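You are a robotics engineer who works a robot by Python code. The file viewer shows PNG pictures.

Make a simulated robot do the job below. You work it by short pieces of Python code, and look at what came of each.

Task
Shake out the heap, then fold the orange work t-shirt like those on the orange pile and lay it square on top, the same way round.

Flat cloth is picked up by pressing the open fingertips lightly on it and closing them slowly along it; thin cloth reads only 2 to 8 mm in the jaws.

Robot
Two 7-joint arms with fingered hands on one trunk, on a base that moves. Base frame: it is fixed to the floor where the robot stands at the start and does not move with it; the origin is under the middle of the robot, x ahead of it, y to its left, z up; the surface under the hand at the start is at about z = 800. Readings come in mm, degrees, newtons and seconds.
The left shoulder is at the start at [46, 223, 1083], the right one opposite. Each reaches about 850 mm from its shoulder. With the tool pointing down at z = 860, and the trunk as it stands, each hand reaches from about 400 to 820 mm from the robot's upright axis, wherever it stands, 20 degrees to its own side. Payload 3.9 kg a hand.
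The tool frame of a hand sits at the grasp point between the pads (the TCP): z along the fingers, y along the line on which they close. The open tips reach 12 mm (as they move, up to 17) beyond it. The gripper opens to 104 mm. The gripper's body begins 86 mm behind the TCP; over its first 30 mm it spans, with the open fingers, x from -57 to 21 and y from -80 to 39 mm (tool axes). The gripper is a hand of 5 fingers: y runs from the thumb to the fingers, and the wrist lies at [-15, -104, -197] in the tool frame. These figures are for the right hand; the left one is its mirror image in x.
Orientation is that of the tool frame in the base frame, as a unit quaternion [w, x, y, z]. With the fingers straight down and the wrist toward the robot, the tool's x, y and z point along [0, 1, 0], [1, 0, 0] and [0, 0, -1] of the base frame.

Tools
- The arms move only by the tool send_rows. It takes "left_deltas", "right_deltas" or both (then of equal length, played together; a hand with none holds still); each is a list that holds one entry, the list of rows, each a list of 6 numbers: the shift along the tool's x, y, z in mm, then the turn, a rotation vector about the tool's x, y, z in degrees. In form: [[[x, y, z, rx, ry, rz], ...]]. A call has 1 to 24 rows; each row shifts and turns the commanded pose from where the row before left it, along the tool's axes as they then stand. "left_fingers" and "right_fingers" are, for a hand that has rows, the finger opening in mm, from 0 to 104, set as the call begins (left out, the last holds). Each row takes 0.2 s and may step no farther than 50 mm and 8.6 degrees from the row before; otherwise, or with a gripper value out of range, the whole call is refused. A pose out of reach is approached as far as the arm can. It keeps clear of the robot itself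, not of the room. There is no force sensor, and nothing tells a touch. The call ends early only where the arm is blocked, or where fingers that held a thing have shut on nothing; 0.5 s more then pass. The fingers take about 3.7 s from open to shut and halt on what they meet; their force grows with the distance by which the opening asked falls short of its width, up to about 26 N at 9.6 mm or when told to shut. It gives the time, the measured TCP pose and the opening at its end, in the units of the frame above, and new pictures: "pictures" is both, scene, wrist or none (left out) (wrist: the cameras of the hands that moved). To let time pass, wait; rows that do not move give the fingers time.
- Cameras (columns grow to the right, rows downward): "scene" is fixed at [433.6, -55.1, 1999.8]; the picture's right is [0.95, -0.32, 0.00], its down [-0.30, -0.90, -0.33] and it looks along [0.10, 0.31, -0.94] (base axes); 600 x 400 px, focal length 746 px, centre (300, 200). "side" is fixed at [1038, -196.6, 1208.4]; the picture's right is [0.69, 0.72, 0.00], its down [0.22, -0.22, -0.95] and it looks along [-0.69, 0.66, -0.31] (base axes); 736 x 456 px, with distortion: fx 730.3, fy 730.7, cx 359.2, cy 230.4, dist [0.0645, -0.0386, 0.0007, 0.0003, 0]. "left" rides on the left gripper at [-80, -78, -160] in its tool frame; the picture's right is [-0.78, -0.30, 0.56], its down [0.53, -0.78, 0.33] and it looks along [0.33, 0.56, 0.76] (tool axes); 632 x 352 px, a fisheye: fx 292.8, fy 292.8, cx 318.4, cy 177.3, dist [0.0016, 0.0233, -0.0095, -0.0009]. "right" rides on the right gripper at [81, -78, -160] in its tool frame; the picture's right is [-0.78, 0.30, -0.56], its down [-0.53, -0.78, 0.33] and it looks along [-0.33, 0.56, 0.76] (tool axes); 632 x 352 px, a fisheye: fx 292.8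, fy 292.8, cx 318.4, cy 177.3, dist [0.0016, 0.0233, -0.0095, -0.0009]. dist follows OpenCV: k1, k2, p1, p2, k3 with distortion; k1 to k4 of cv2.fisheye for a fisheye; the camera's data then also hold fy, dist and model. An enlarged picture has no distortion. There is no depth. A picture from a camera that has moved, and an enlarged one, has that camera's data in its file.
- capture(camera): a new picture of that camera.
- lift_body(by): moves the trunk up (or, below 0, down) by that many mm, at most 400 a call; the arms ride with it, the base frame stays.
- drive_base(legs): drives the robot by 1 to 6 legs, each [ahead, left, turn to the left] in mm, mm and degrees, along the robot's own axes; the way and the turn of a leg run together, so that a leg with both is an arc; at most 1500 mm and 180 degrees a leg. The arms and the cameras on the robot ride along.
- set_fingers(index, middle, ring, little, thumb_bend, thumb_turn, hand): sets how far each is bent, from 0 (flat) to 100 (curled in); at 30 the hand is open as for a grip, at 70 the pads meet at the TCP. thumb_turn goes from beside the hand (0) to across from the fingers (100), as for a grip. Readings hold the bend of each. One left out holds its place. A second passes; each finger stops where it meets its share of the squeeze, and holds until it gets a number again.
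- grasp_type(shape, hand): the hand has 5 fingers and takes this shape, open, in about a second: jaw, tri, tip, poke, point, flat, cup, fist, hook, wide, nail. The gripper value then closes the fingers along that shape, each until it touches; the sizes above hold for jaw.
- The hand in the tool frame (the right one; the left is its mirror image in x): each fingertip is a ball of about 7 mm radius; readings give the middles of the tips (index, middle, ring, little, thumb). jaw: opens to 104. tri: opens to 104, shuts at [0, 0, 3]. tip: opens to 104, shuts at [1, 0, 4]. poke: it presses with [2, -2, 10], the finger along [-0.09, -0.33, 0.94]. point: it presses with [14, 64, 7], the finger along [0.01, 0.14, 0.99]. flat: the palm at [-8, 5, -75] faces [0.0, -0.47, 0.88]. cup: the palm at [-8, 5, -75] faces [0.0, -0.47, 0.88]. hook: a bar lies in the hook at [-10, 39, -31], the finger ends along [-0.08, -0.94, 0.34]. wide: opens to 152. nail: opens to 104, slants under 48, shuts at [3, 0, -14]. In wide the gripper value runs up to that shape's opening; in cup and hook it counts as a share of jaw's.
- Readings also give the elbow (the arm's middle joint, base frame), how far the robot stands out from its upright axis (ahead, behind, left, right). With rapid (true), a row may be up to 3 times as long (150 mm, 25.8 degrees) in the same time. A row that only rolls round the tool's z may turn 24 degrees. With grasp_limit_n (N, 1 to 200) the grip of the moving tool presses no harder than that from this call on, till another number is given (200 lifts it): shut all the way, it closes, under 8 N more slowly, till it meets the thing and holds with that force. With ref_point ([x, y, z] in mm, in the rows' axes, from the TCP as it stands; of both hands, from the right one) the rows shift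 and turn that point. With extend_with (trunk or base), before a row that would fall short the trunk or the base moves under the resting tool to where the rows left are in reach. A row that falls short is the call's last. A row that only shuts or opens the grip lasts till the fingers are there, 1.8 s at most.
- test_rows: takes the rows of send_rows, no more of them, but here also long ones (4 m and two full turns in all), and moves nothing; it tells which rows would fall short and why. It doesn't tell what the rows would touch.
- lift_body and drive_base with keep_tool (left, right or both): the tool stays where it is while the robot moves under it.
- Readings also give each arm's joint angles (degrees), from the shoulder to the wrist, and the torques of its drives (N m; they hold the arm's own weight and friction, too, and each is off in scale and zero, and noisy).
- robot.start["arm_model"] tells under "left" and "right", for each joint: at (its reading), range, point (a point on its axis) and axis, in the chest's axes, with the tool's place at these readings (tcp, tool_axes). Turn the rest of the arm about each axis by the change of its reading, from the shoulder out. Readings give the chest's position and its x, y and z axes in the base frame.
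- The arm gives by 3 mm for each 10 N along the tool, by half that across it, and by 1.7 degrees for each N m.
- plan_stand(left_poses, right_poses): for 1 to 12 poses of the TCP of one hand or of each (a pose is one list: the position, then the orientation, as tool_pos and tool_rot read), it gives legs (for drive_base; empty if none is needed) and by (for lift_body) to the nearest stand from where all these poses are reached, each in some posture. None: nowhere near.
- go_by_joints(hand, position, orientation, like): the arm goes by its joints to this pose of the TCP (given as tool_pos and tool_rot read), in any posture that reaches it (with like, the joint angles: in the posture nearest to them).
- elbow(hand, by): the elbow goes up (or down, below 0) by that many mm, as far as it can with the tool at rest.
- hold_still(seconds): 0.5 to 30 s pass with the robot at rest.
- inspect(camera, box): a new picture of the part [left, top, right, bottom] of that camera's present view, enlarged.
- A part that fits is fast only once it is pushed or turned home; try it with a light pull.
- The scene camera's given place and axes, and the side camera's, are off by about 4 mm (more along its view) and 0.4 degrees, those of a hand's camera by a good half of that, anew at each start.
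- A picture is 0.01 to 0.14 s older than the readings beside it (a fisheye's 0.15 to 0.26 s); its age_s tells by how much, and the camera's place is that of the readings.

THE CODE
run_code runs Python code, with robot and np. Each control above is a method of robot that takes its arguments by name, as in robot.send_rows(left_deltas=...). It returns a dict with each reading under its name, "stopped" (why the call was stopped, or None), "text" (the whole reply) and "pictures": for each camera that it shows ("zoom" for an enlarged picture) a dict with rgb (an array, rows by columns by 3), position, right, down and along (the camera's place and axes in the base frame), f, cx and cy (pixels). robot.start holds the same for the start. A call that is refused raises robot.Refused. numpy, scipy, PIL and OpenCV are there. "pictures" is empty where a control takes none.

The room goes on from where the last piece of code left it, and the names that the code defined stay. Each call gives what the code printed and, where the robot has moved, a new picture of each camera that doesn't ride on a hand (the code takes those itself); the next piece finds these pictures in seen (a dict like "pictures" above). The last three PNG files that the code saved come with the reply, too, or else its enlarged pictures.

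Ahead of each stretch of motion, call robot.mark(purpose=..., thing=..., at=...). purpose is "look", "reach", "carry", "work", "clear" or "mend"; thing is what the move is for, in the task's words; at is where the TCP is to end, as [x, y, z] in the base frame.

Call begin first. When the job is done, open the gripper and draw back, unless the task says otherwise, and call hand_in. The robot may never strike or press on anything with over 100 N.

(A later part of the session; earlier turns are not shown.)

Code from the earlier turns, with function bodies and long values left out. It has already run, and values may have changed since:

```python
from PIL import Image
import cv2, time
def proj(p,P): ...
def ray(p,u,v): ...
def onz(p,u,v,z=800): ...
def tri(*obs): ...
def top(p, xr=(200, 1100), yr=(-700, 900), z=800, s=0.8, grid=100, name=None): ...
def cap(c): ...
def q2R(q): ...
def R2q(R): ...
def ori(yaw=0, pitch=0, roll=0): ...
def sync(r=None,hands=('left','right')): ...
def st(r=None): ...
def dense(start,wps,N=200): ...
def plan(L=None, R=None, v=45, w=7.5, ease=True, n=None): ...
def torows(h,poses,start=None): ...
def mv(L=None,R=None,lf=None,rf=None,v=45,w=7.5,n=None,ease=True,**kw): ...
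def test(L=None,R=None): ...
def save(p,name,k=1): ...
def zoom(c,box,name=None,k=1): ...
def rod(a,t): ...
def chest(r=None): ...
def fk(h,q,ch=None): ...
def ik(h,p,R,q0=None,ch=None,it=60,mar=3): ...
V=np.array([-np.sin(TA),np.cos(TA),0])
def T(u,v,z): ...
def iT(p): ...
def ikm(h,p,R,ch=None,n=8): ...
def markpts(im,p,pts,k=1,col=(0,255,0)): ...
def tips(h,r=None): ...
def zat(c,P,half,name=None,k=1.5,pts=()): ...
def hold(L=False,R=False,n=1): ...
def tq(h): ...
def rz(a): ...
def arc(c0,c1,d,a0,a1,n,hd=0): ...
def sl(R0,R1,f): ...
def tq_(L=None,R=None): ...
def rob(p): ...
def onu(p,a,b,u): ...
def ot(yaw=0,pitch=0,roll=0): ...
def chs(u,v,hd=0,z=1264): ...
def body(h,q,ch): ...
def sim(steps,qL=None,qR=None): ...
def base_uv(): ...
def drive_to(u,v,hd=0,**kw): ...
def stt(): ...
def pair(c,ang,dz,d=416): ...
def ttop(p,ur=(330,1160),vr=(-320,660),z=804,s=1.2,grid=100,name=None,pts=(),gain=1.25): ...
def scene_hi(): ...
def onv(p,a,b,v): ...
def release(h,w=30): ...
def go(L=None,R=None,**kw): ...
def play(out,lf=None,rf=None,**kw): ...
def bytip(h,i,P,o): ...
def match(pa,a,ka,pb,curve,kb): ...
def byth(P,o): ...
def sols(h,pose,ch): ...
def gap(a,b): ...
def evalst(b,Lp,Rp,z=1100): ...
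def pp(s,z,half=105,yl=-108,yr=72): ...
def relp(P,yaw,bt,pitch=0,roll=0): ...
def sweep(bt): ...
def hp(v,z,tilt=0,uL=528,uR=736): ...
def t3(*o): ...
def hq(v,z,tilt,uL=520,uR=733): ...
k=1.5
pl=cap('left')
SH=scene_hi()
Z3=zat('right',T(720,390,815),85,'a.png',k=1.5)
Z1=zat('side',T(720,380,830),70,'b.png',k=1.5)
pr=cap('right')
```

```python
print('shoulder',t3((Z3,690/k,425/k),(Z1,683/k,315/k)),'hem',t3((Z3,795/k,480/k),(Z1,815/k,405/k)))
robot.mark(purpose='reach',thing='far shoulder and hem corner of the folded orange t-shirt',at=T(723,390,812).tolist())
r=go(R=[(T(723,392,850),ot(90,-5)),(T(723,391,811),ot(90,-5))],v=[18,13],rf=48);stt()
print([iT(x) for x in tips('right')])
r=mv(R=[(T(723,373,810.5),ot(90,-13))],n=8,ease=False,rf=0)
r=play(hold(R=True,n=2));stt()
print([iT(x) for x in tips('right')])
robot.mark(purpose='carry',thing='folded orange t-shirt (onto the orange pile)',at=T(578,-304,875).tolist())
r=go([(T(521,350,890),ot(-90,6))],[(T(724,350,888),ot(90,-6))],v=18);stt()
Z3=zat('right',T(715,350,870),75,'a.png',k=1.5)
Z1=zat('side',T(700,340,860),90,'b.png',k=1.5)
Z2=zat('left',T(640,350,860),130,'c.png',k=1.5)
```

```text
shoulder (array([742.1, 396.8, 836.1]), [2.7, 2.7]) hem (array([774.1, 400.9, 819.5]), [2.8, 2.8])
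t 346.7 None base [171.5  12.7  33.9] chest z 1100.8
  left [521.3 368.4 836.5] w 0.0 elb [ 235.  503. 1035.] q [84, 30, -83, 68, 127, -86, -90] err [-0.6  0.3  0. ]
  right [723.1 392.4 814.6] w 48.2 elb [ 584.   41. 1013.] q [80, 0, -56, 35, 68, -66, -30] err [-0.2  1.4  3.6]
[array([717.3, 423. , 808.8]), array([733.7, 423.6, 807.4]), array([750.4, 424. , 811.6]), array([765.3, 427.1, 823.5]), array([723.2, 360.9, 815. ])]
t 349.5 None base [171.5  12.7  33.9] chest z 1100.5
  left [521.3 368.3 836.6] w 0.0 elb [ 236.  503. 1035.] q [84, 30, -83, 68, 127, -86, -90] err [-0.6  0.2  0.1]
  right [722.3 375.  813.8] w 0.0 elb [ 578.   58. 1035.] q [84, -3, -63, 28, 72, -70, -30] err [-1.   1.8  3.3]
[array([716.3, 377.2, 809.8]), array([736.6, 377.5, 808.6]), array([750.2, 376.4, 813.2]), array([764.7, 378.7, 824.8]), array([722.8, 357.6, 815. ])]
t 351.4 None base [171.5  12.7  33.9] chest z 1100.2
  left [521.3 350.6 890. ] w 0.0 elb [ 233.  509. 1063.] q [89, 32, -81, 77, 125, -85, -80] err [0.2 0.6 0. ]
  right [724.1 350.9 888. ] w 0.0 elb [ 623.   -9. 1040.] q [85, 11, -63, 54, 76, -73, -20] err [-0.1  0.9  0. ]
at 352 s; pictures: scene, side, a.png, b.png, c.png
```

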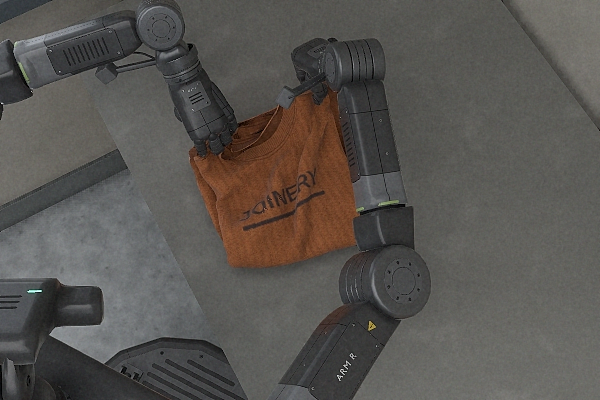

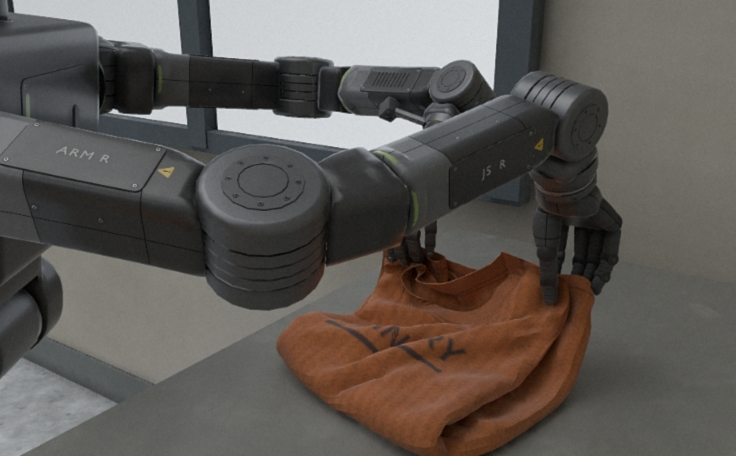

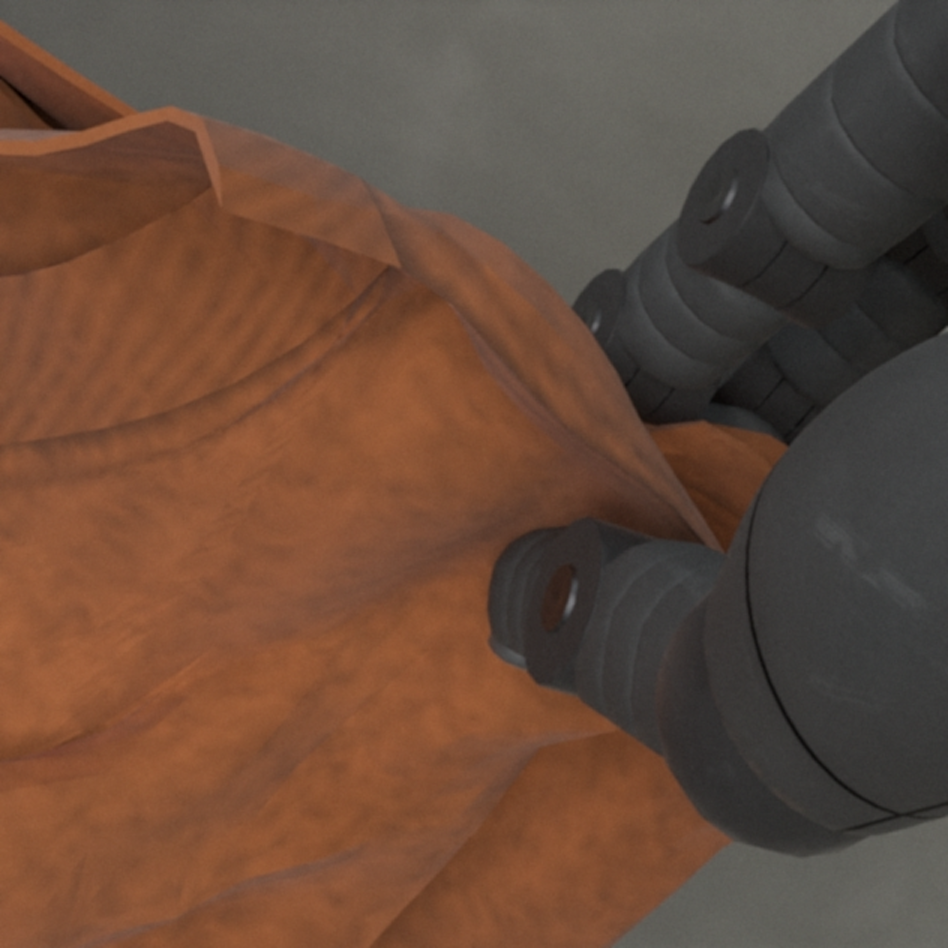

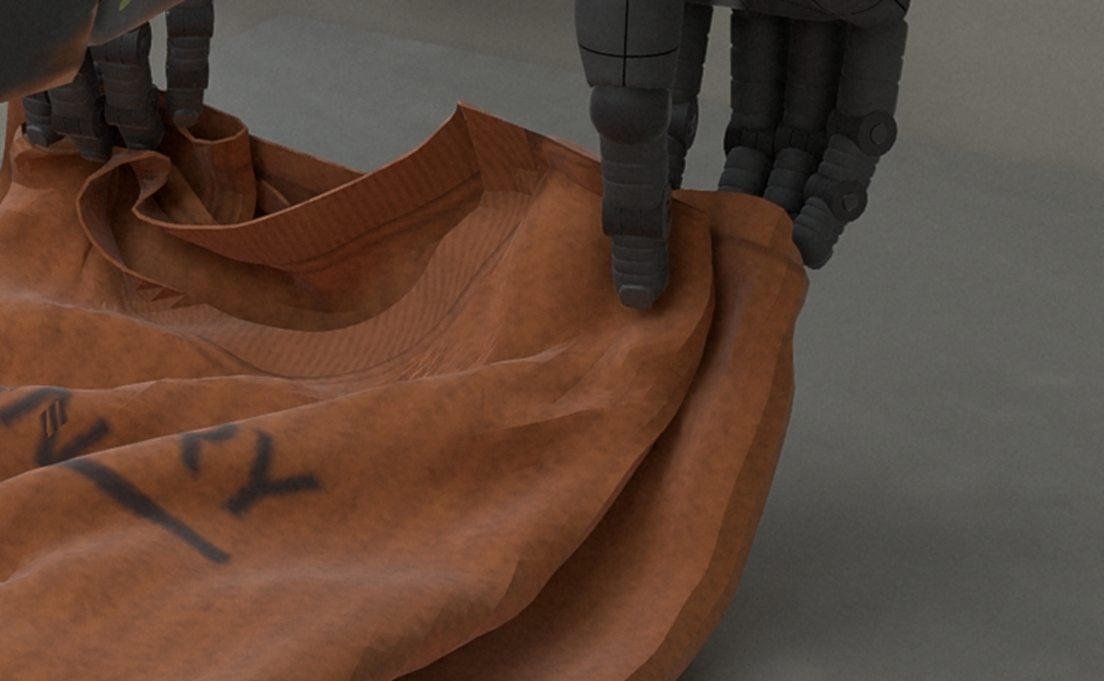

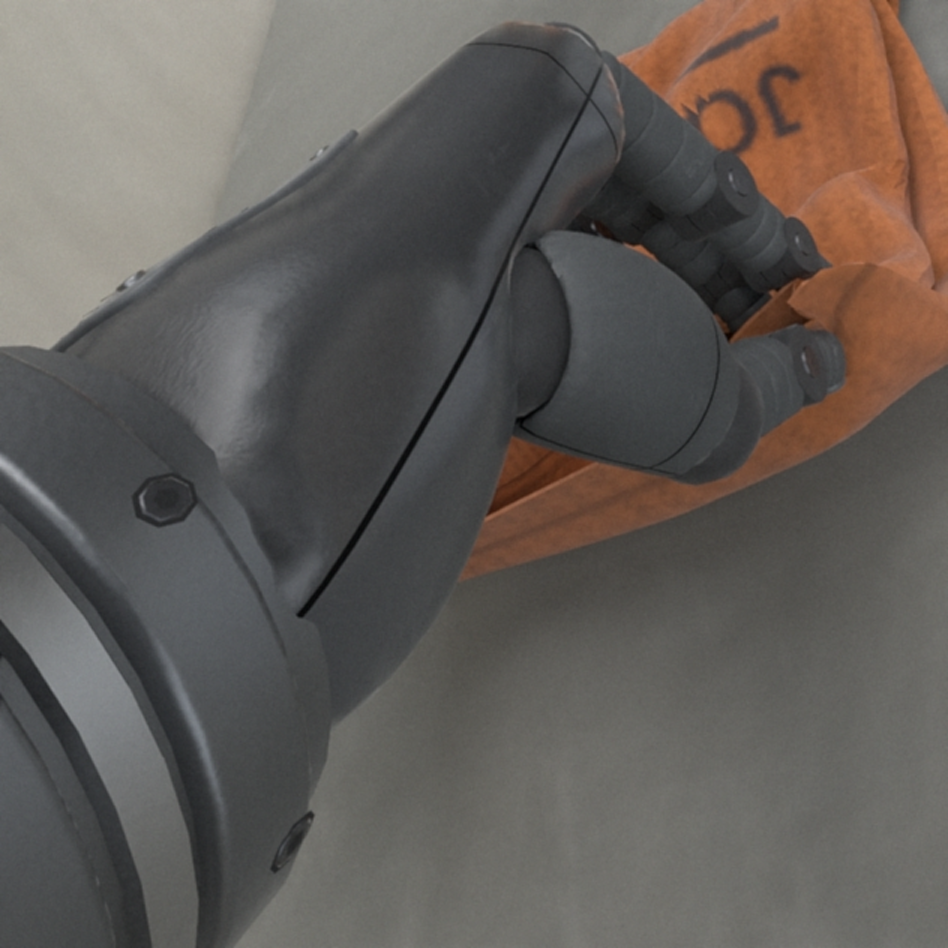

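```python
r=go([(T(521,310,960),ot(-90,3)),(T(521,265,1040),ot(-90,0))],[(T(725,310,960),ot(90,-3)),(T(726,265,1040),ot(90,0))],v=22);stt()
Z1=zat('side',T(620,230,930),200,'a.png',k=1.5)
pl=cap('left');pr=cap('right')
Image.fromarray(np.vstack([cv2.resize(p['rgb'],None,fx=1.6,fy=1.6,interpolation=cv2.INTER_CUBIC) for p in (pl,pr)])).save('b.png')
Z2=zat('side',T(535,265,1030),50,'c.png',k=1.2)
```

```text
t 354.6 None base [171.6  12.7  33.9] chest z 1101.7
  left [ 521.4  264.2 1039.5] w 0.0 elb [ 267.  485. 1152.] q [106, 24, -78, 84, 129, -87, -58] err [ 0.5 -0.7 -0.5]
  right [ 725.6  265.6 1039.3] w 0.0 elb [ 654.  -90. 1091.] q [93, 26, -56, 73, 84, -84, -13] err [-0.5  0.5 -0.7]
at 355 s; pictures: scene, side, a.png, b.png, c.png
```

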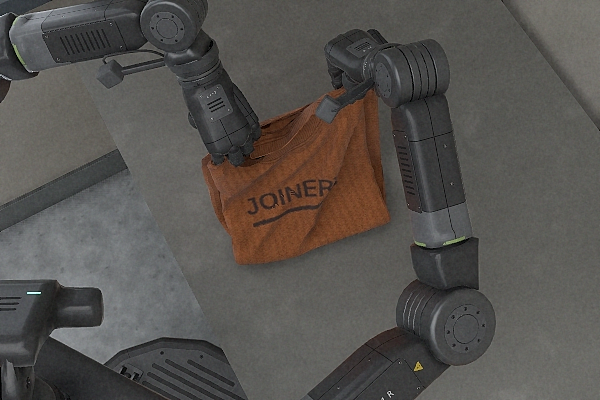

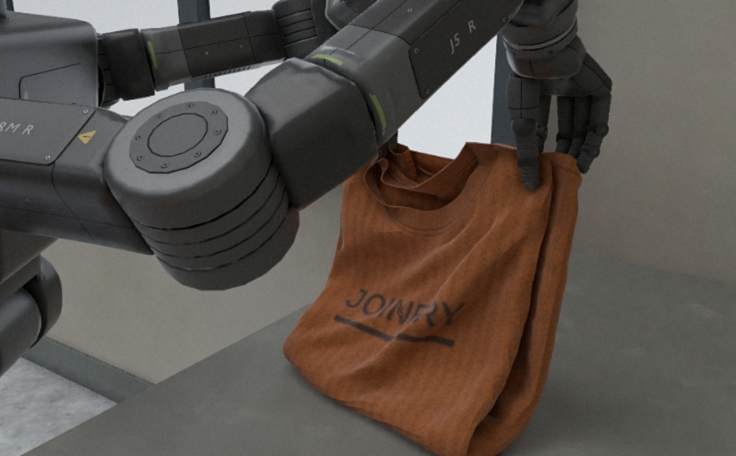

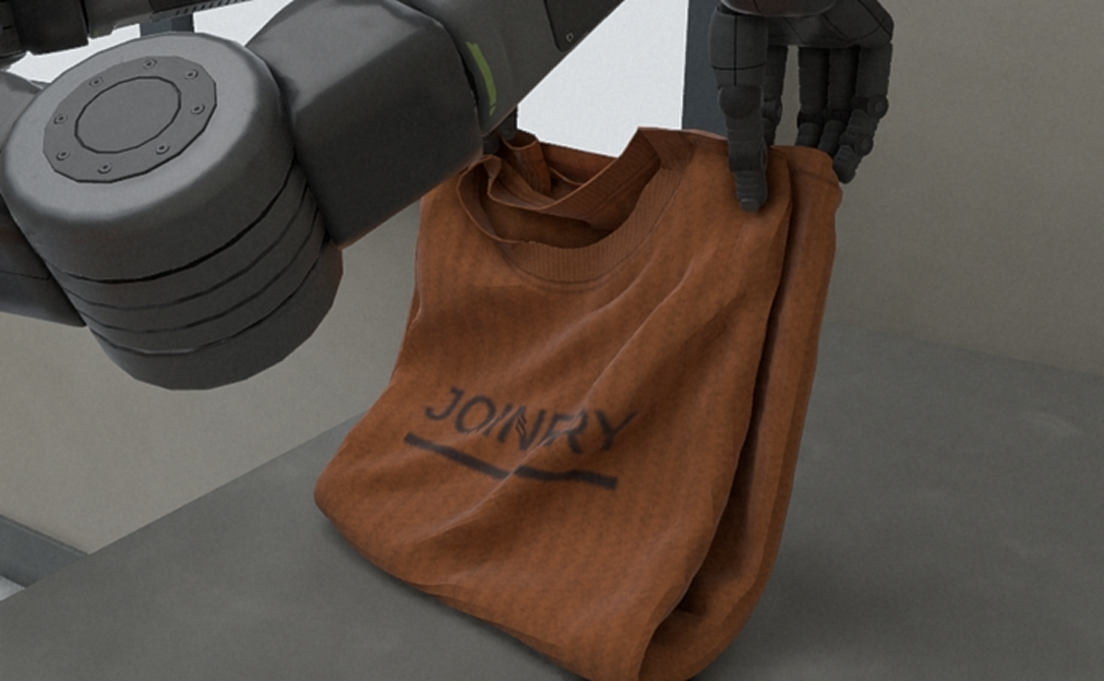

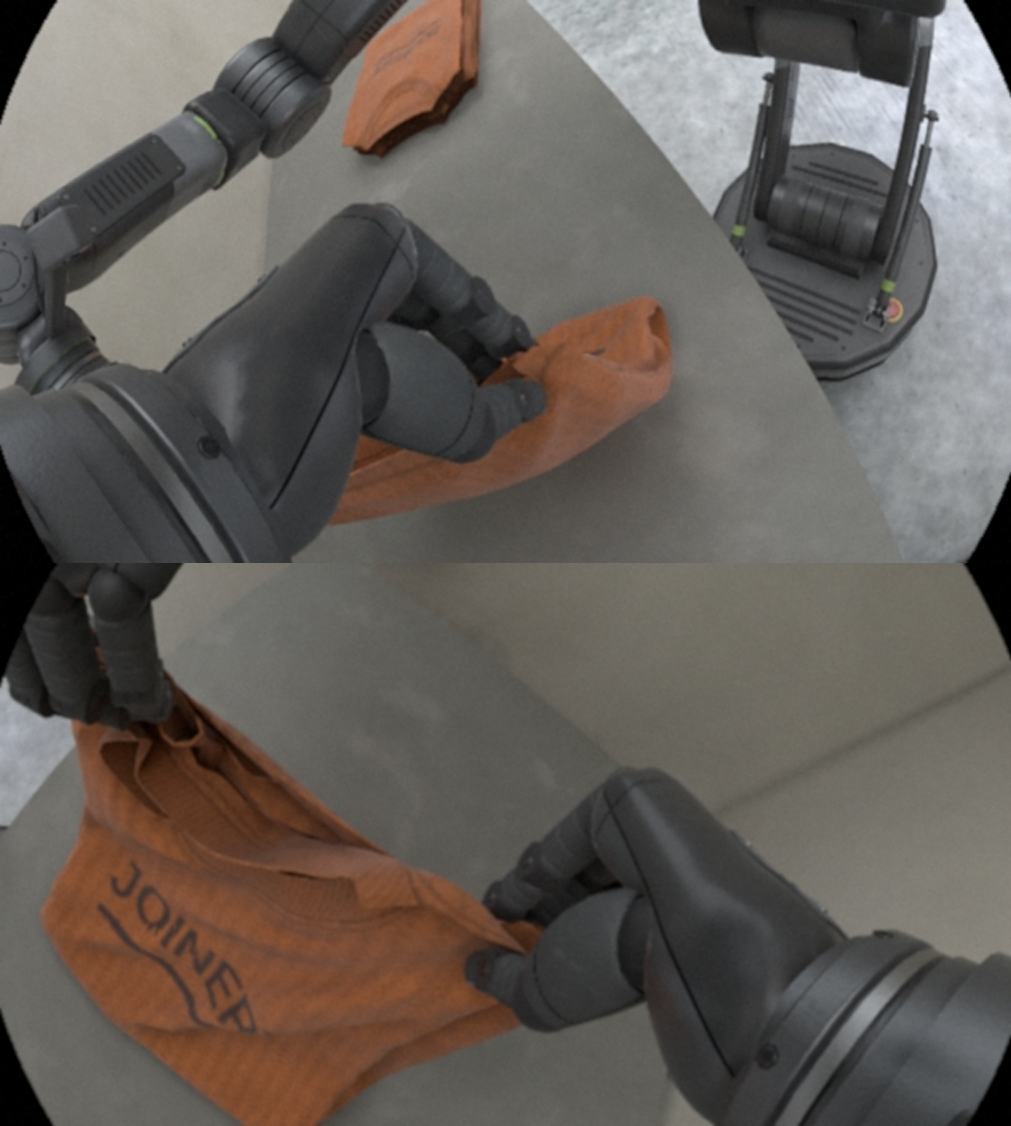

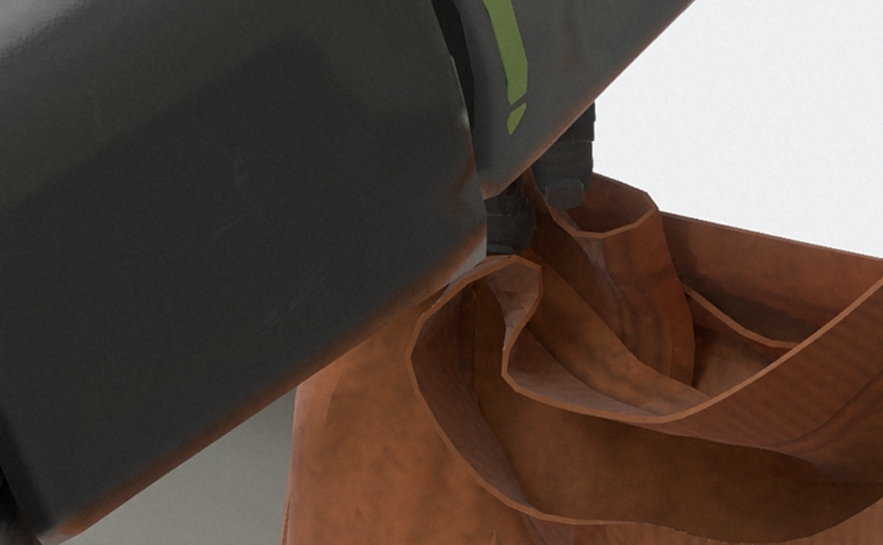

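```python
r=go([(T(521,215,1120),ot(-90,0)),(T(521,165,1195),ot(-90,0))],[(T(726,215,1120),ot(90,0)),(T(726,165,1195),ot(90,0))],v=20);stt()
Z1=zat('side',T(620,160,1000),215,'a.png',k=1.5)
pl=cap('left');pr=cap('right')
Image.fromarray(np.vstack([cv2.resize(p['rgb'],None,fx=1.6,fy=1.6,interpolation=cv2.INTER_CUBIC) for p in (pl,pr)])).save('b.png')
Z2=zoom('left',[280,130,500,350]);Image.fromarray(cv2.resize(Z2['rgb'],None,fx=1.5,fy=1.5,interpolation=cv2.INTER_CUBIC)).save('c.png')
```

```text
t 358.0 None base [171.6  12.7  33.9] chest z 1099.9
  left [ 520.7  164.5 1194.1] w 0.0 elb [ 305.  407. 1247.] q [123, 9, -73, 69, 139, -93, -46] err [-0.1 -0.6 -0.9]
  right [ 726.3  165.2 1194.7] w 0.0 elb [ 650. -127. 1173.] q [109, 32, -50, 68, 94, -102, -14] err [ 0.2  0.2 -0.3]
at 359 s; pictures: scene, side, a.png, b.png, c.png
```

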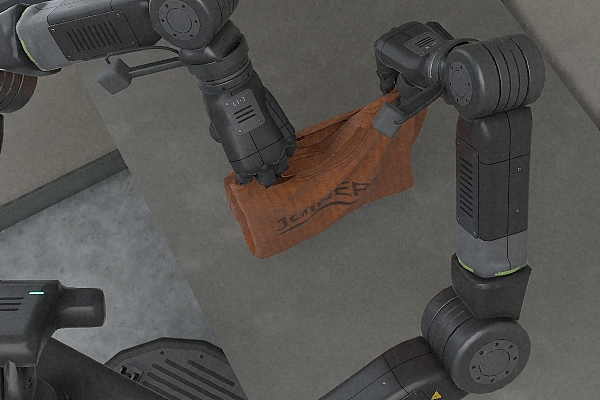

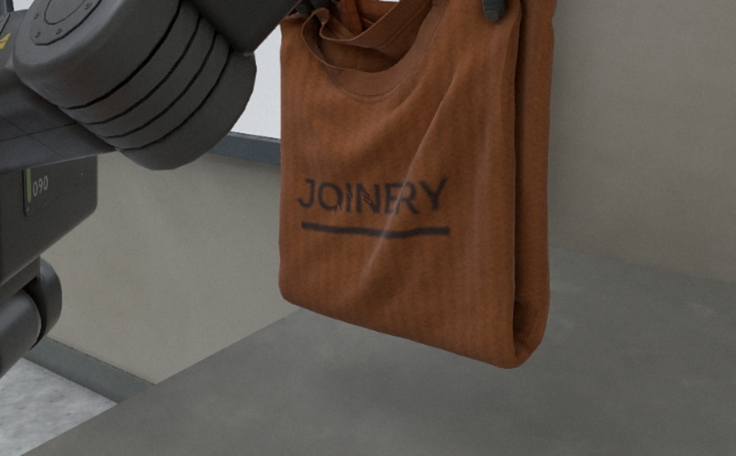

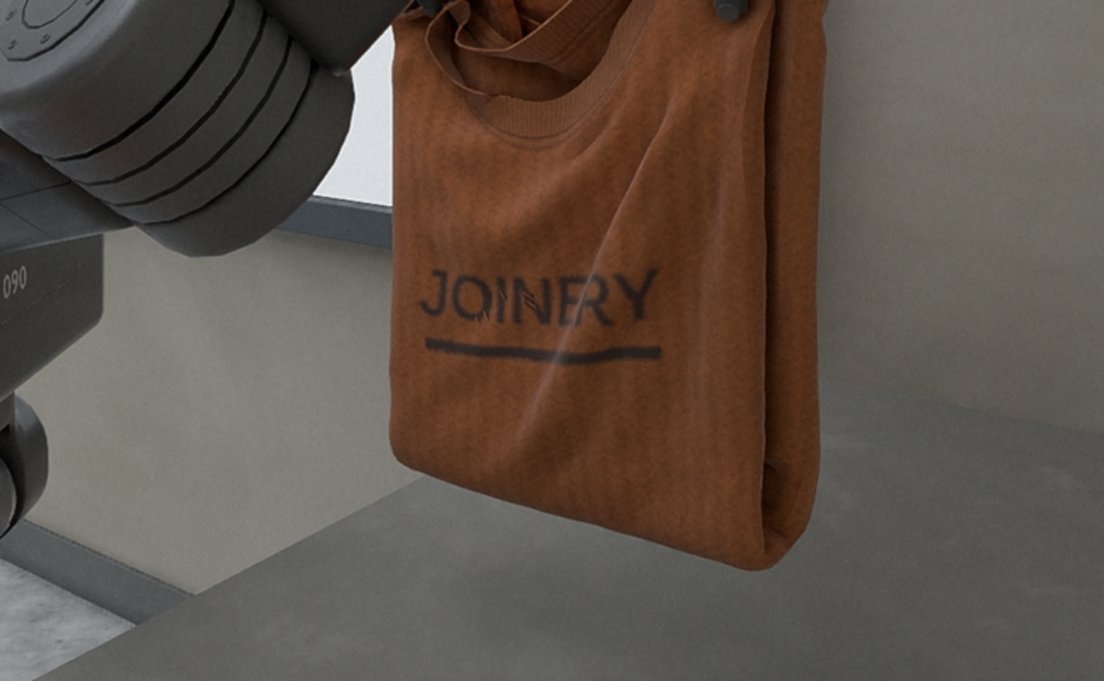

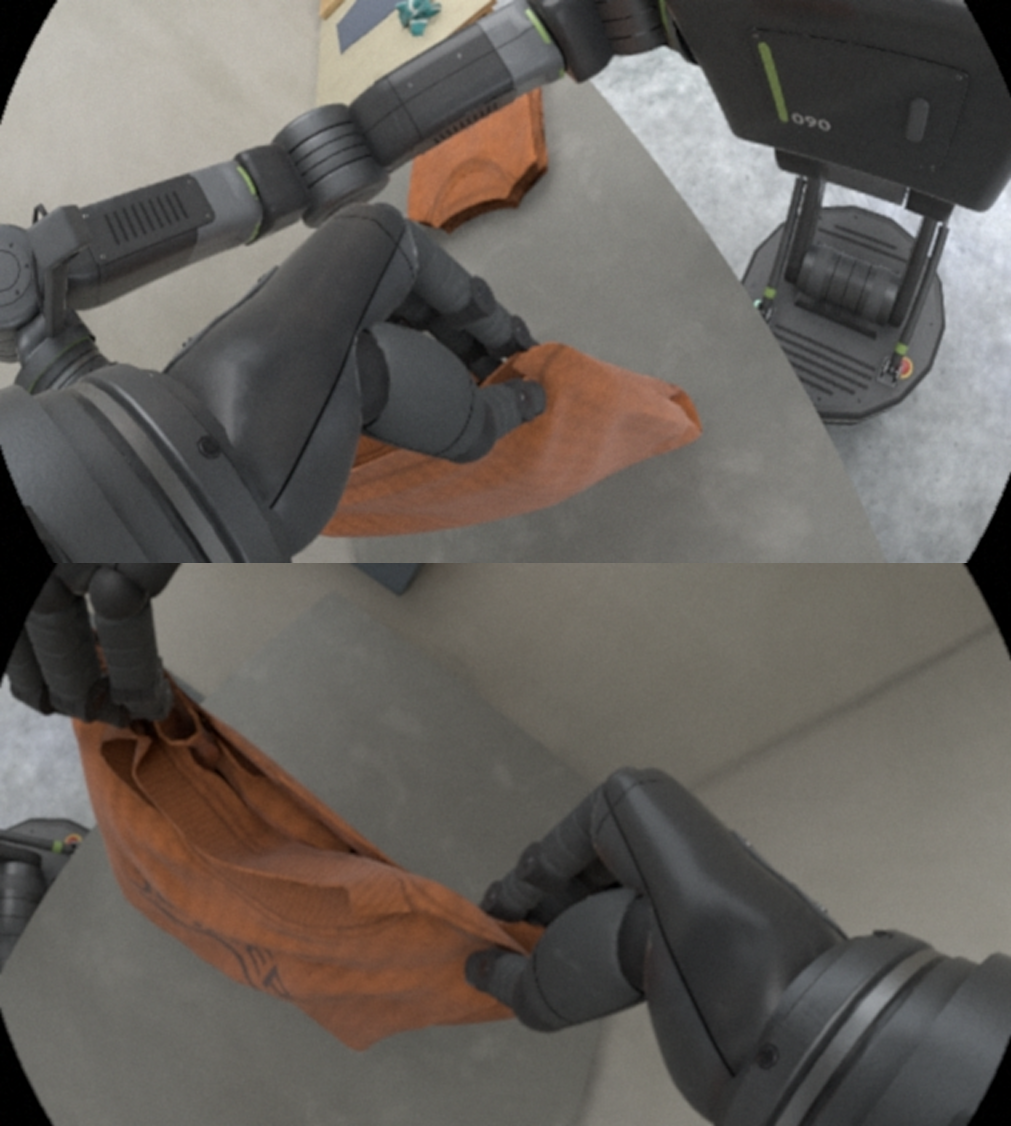

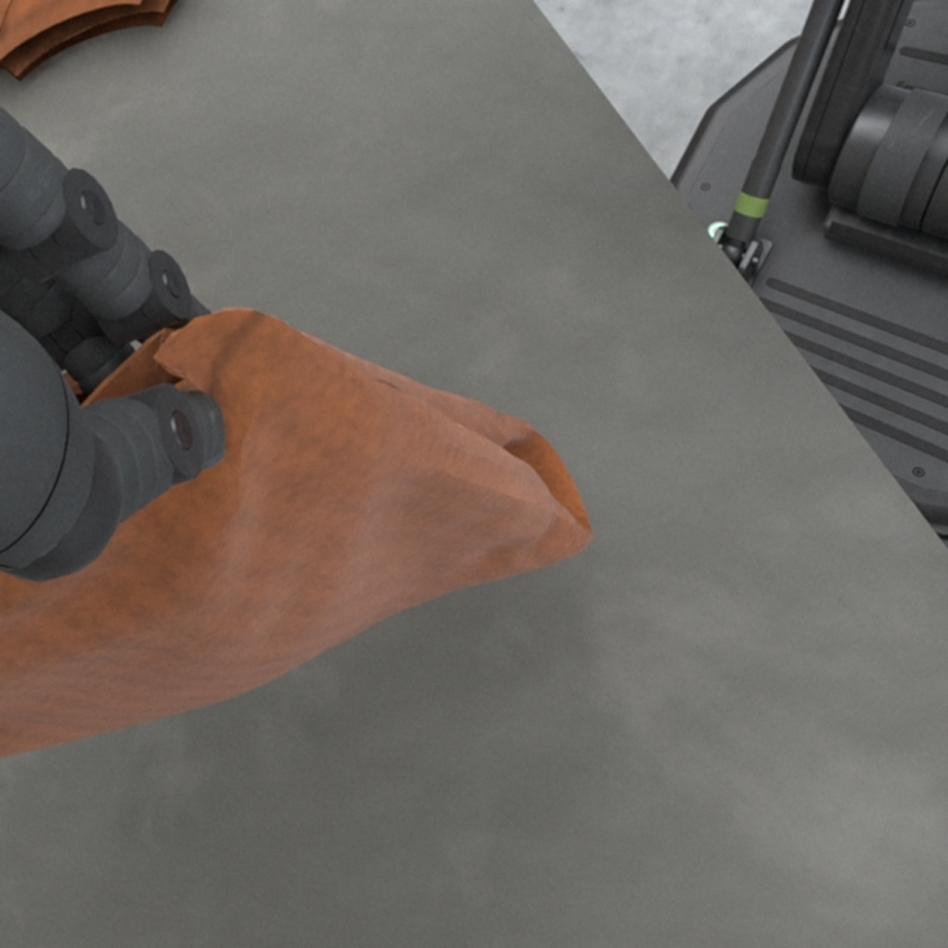

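```python
ZS=zoom('scene',[200,90,470,270]);Image.fromarray(cv2.resize(ZS['rgb'],None,fx=1.8,fy=1.8,interpolation=cv2.INTER_CUBIC)).save('a.png')
ps=cap('side');pc=cap('scene')
print('near bottom',t3((Z1,398/k,460/k),(pc,259,258)))
print('far bottom',t3((Z1,765/k,570/k),(pc,412,187)))
print('far bottom2',t3((Z1,765/k,570/k),(pr,360/1.6,(1050-563)/1.6)))
for nm,px in (('near top',(393,30)),('near mid',(391,380)),('far mid front',(762,400)),('far mid back',(820,400)),('far top back',(826,40))):
    o,d=ray(Z1,px[0]/k,px[1]/k)
    for vv in (150,180):
        t=(vv-iT(o)[1])/(d@V);print(nm,vv,iT(o+d*t),end=' ')
    print()
```

```text
near bottom (array([504.4, 148.2, 899.3]), [0.1, 0.1])
far bottom (array([769.4, 131.6, 906.7]), [3.5, 3.5])
far bottom2 (array([773.5, 118.8, 913.9]), [4.5, 4.5])
near top 150 [ 510.6  150.  1175.9] near top 180 [ 484.5  180.  1174.1] 
near mid 150 [499.1 150.  954.2] near mid 180 [472.4 180.  940.1] 
far mid front 150 [757.1 150.  995.5] far mid front 180 [744.6 180.  983.7] 
far mid back 150 [ 788.1  150.  1002.2] far mid back 180 [777.4 180.  990.8] 
far top back 150 [ 776.2  150.  1178.4] far top back 180 [ 764.9  180.  1176.7]
at 359 s; pictures: a.png
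```

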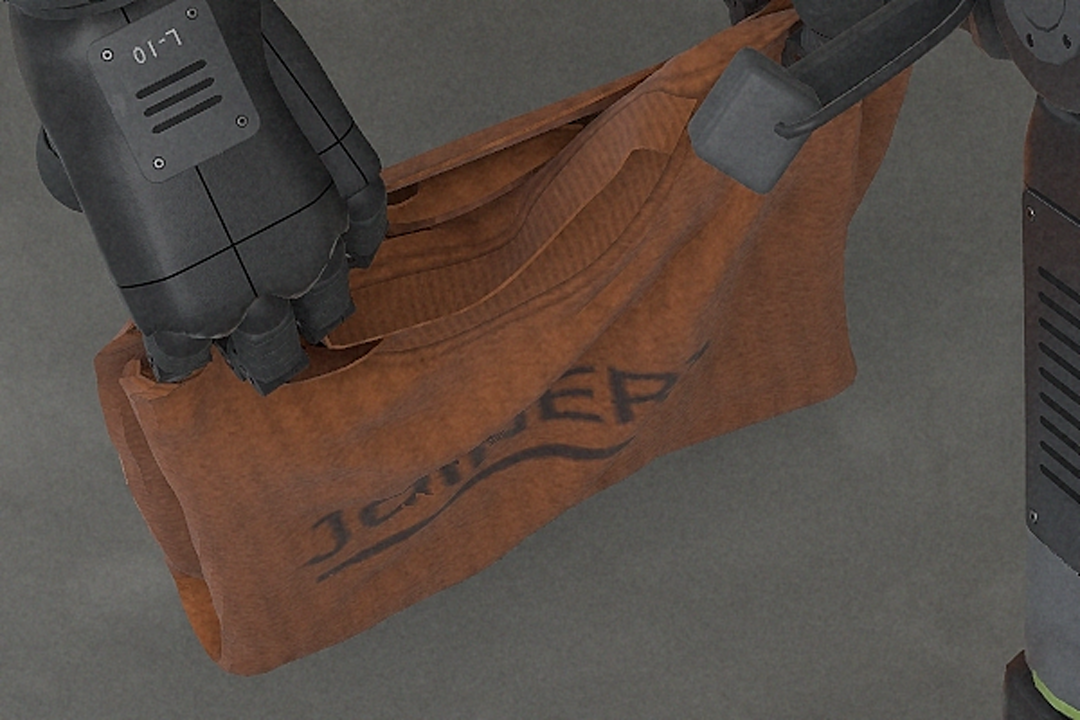

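```python
robot.mark(purpose='carry',thing='folded orange t-shirt (onto the orange pile)',at=T(558,-318,885).tolist())
r=go([(T(521,55,1197),ot(-90,0))],[(T(726,55,1197),ot(90,0))],v=25)
r=drive_to(126,-517,16);stt()
pl=cap('left');pr=cap('right')
Image.fromarray(np.vstack([cv2.resize(p['rgb'],None,fx=1.6,fy=1.6,interpolation=cv2.INTER_CUBIC) for p in (pl,pr)])).save('a.png')
a=ttop(pl,ur=(380,900),vr=(-760,-220),z=850,s=1.5,grid=50);b=ttop(pr,ur=(380,900),vr=(-760,-220),z=850,s=1.5,grid=50)
Image.fromarray(np.hstack([a,b])).save('b.png')
```

```text
base [ 134.8 -523.5   16.8] None 364.2
t 364.2 None base [ 134.8 -523.5   16.8] chest z 1100.8
  left [ 479.  -584.9 1196.1] w 0.0 elb [ 384. -248. 1271.] q [128, -2, -74, 69, 140, -84, -40] err [0. 0. 0.]
  right [ 675.3 -645.5 1196.6] w 0.0 elb [ 517. -881. 1162.] q [109, 48, -49, 78, 103, -106, -15] err [0. 0. 0.]
at 364 s; pictures: scene, side, a.png, b.png
```

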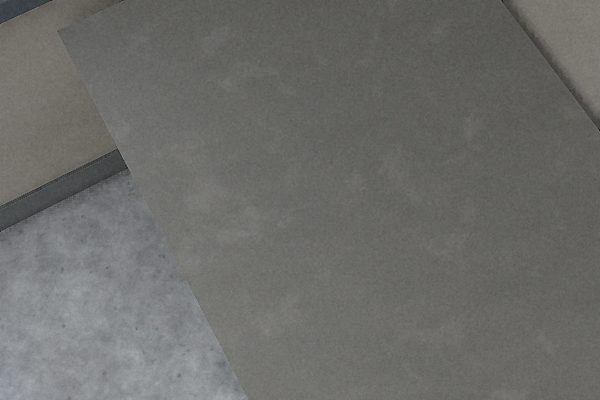

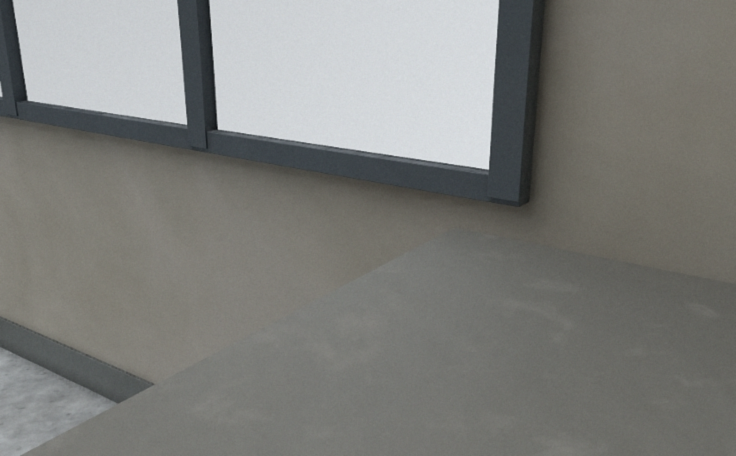

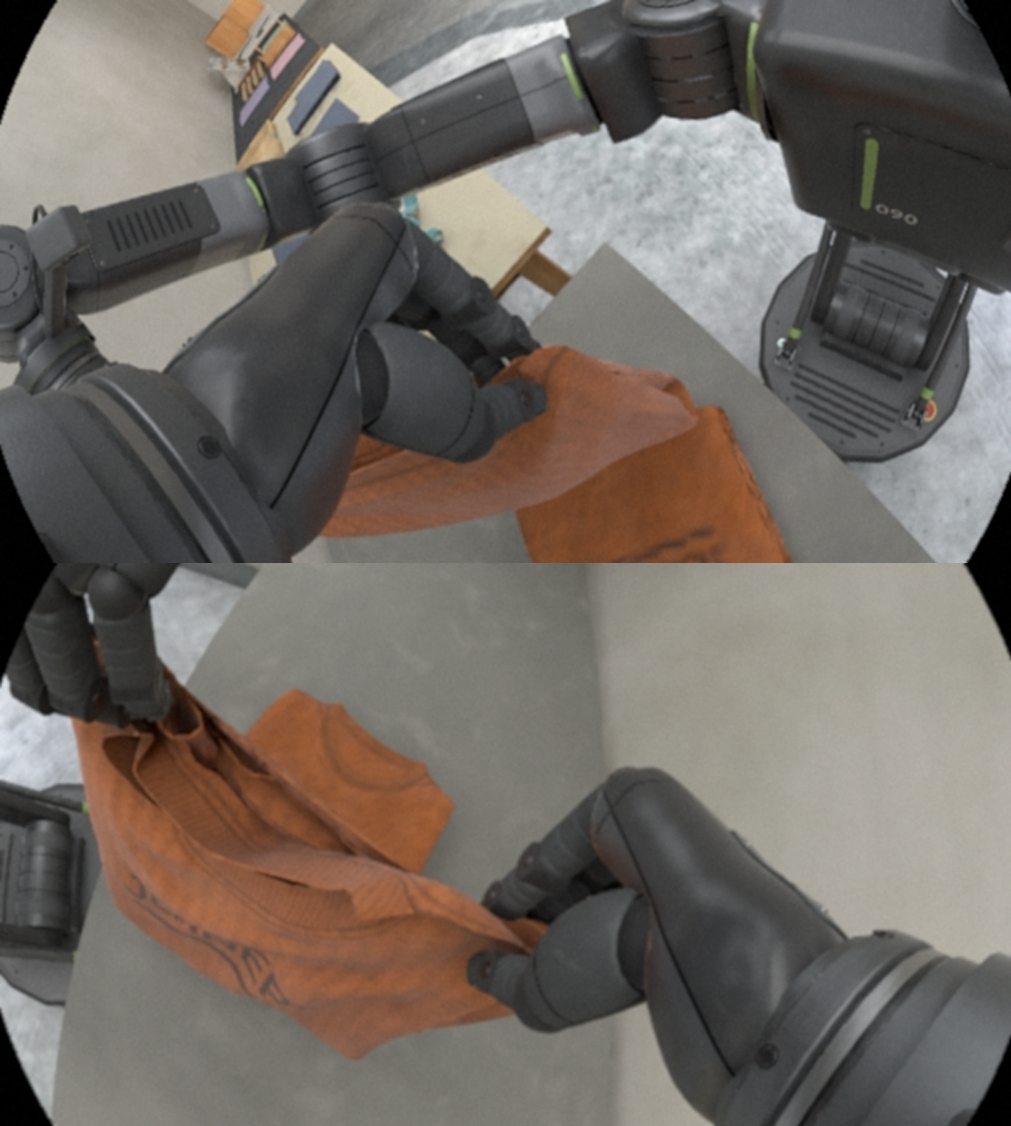

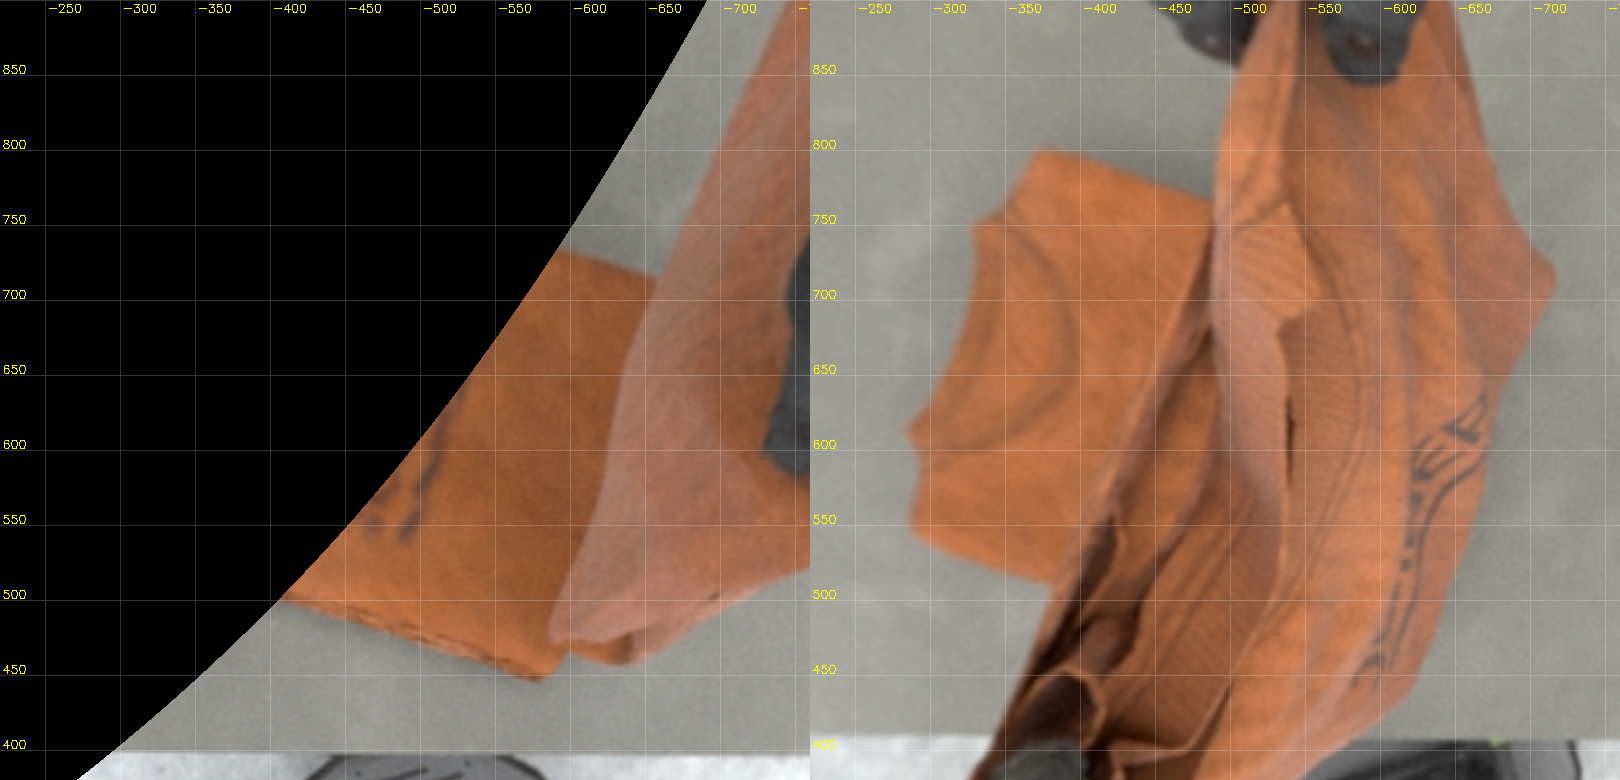

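```python
HA=72.5;PA=np.array([np.cos(np.radians(HA)),np.sin(np.radians(HA))]);PB=np.array([PA[1],-PA[0]]);PC=np.array([672.5,-329.5])
def PW(s,w,z): return T(*(PC+PA*s+PB*w),z)
def iP(p): q=iT(p);d=q[:2]-PC;return np.array([d@PA,d@PB,q[2]]).round(1)
def lp(s,z,tilt=0,w=-15,half=102.5,ds=0): return (PW(s-ds,w-half,z),ot(HA-180,tilt)),(PW(s+ds,w+half,z),ot(HA,-tilt))
def ptop(p,z=855,sr=(-400,120),wr=(-200,200),s=2,name=None,grid=50,gain=1.25):
    H=int((wr[1]-wr[0])*s);W_=int((sr[1]-sr[0])*s)
    ww=wr[1]-(np.arange(H)+.5)/s;ss=sr[1]-(np.arange(W_)+.5)/s
    A3=T(PA[0],PA[1],0);B3=T(PB[0],PB[1],0);P=PW(0,0,z)+ww[:,None,None]*B3+ss[None,:,None]*A3
    im=np.zeros((H,W_,3),np.uint8)
    for q in (p if isinstance(p,list) else [p]):
        a,b=proj(q,P);h,w=q['rgb'].shape[:2];ok=(a>=0)&(b>=0)&(a<=w-1)&(b<=h-1)
        x=cv2.remap(np.ascontiguousarray(q['rgb']),a.astype('f4'),b.astype('f4'),cv2.INTER_CUBIC,borderMode=cv2.BORDER_REPLICATE);im[ok]=x[ok]
    im=np.clip(im*gain,0,255).astype(np.uint8);ov=im.copy()
    for x in range(int(np.ceil(wr[0]/grid))*grid,int(wr[1])+1,grid):
        r_=int((wr[1]-x)*s);cv2.line(ov,(0,r_),(W_,r_),(255,255,255),1)
        for o in (im,ov):cv2.putText(o,str(x),(2,r_-2),0,.4,(255,255,0),1)
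    for y in range(int(np.ceil(sr[0]/grid))*grid,int(sr[1])+1,grid):
        c=int((sr[1]-y)*s);cv2.line(ov,(c,0),(c,H),(255,255,255),1)
        for o in (im,ov):cv2.putText(o,str(y),(c+2,12),0,.4,(255,255,0),1)
    im=cv2.addWeighted(im,.8,ov,.2,0)
    pts=np.array([[(sr[1]-a_)*s,(wr[1]-b_)*s] for a_,b_ in [(0,-136),(0,136),(-315,136),(-315,-136)]],np.int32);cv2.polylines(im,[pts],True,(0,255,0),1)
    if name: Image.fromarray(im).save(name)
    return im
W=[lp(-289,1165),lp(-256,1125,1),lp(-190,1068,4),lp(-120,1000,7),lp(-60,935,10),lp(-25,888,12)]
print(tq_([w[0] for w in W],[w[1] for w in W]))
W=W[:3]
r=go([w[0] for w in W],[w[1] for w in W],v=[12,15,18]);stt()
pl=cap('left');pr=cap('right')
Image.fromarray(np.vstack([cv2.resize(p['rgb'],None,fx=1.6,fy=1.6,interpolation=cv2.INTER_CUBIC) for p in (pl,pr)])).save('a.png')
Image.fromarray(np.hstack([ptop(pl,860,s=1.5),ptop(pr,860,s=1.5)])).save('b.png')
Z2=zat('left',PW(-290,-130,850),75,'c.png',k=1.4)
```

```text
every row is in reach
t 368.8 None base [ 134.8 -523.5   16.8] chest z 1099.8
  left [ 502.8 -475.7 1068.6] w 0.0 elb [ 380. -129. 1178.] q [111, 18, -79, 90, 134, -77, -49] err [-0.5 -0.4  0.6]
  right [ 698.4 -536.9 1068. ] w 0.0 elb [ 544. -840. 1108.] q [97, 40, -57, 86, 94, -91, -10] err [-0.4  0.   0. ]
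at 370 s; pictures: scene, side, a.png, b.png, c.png
```

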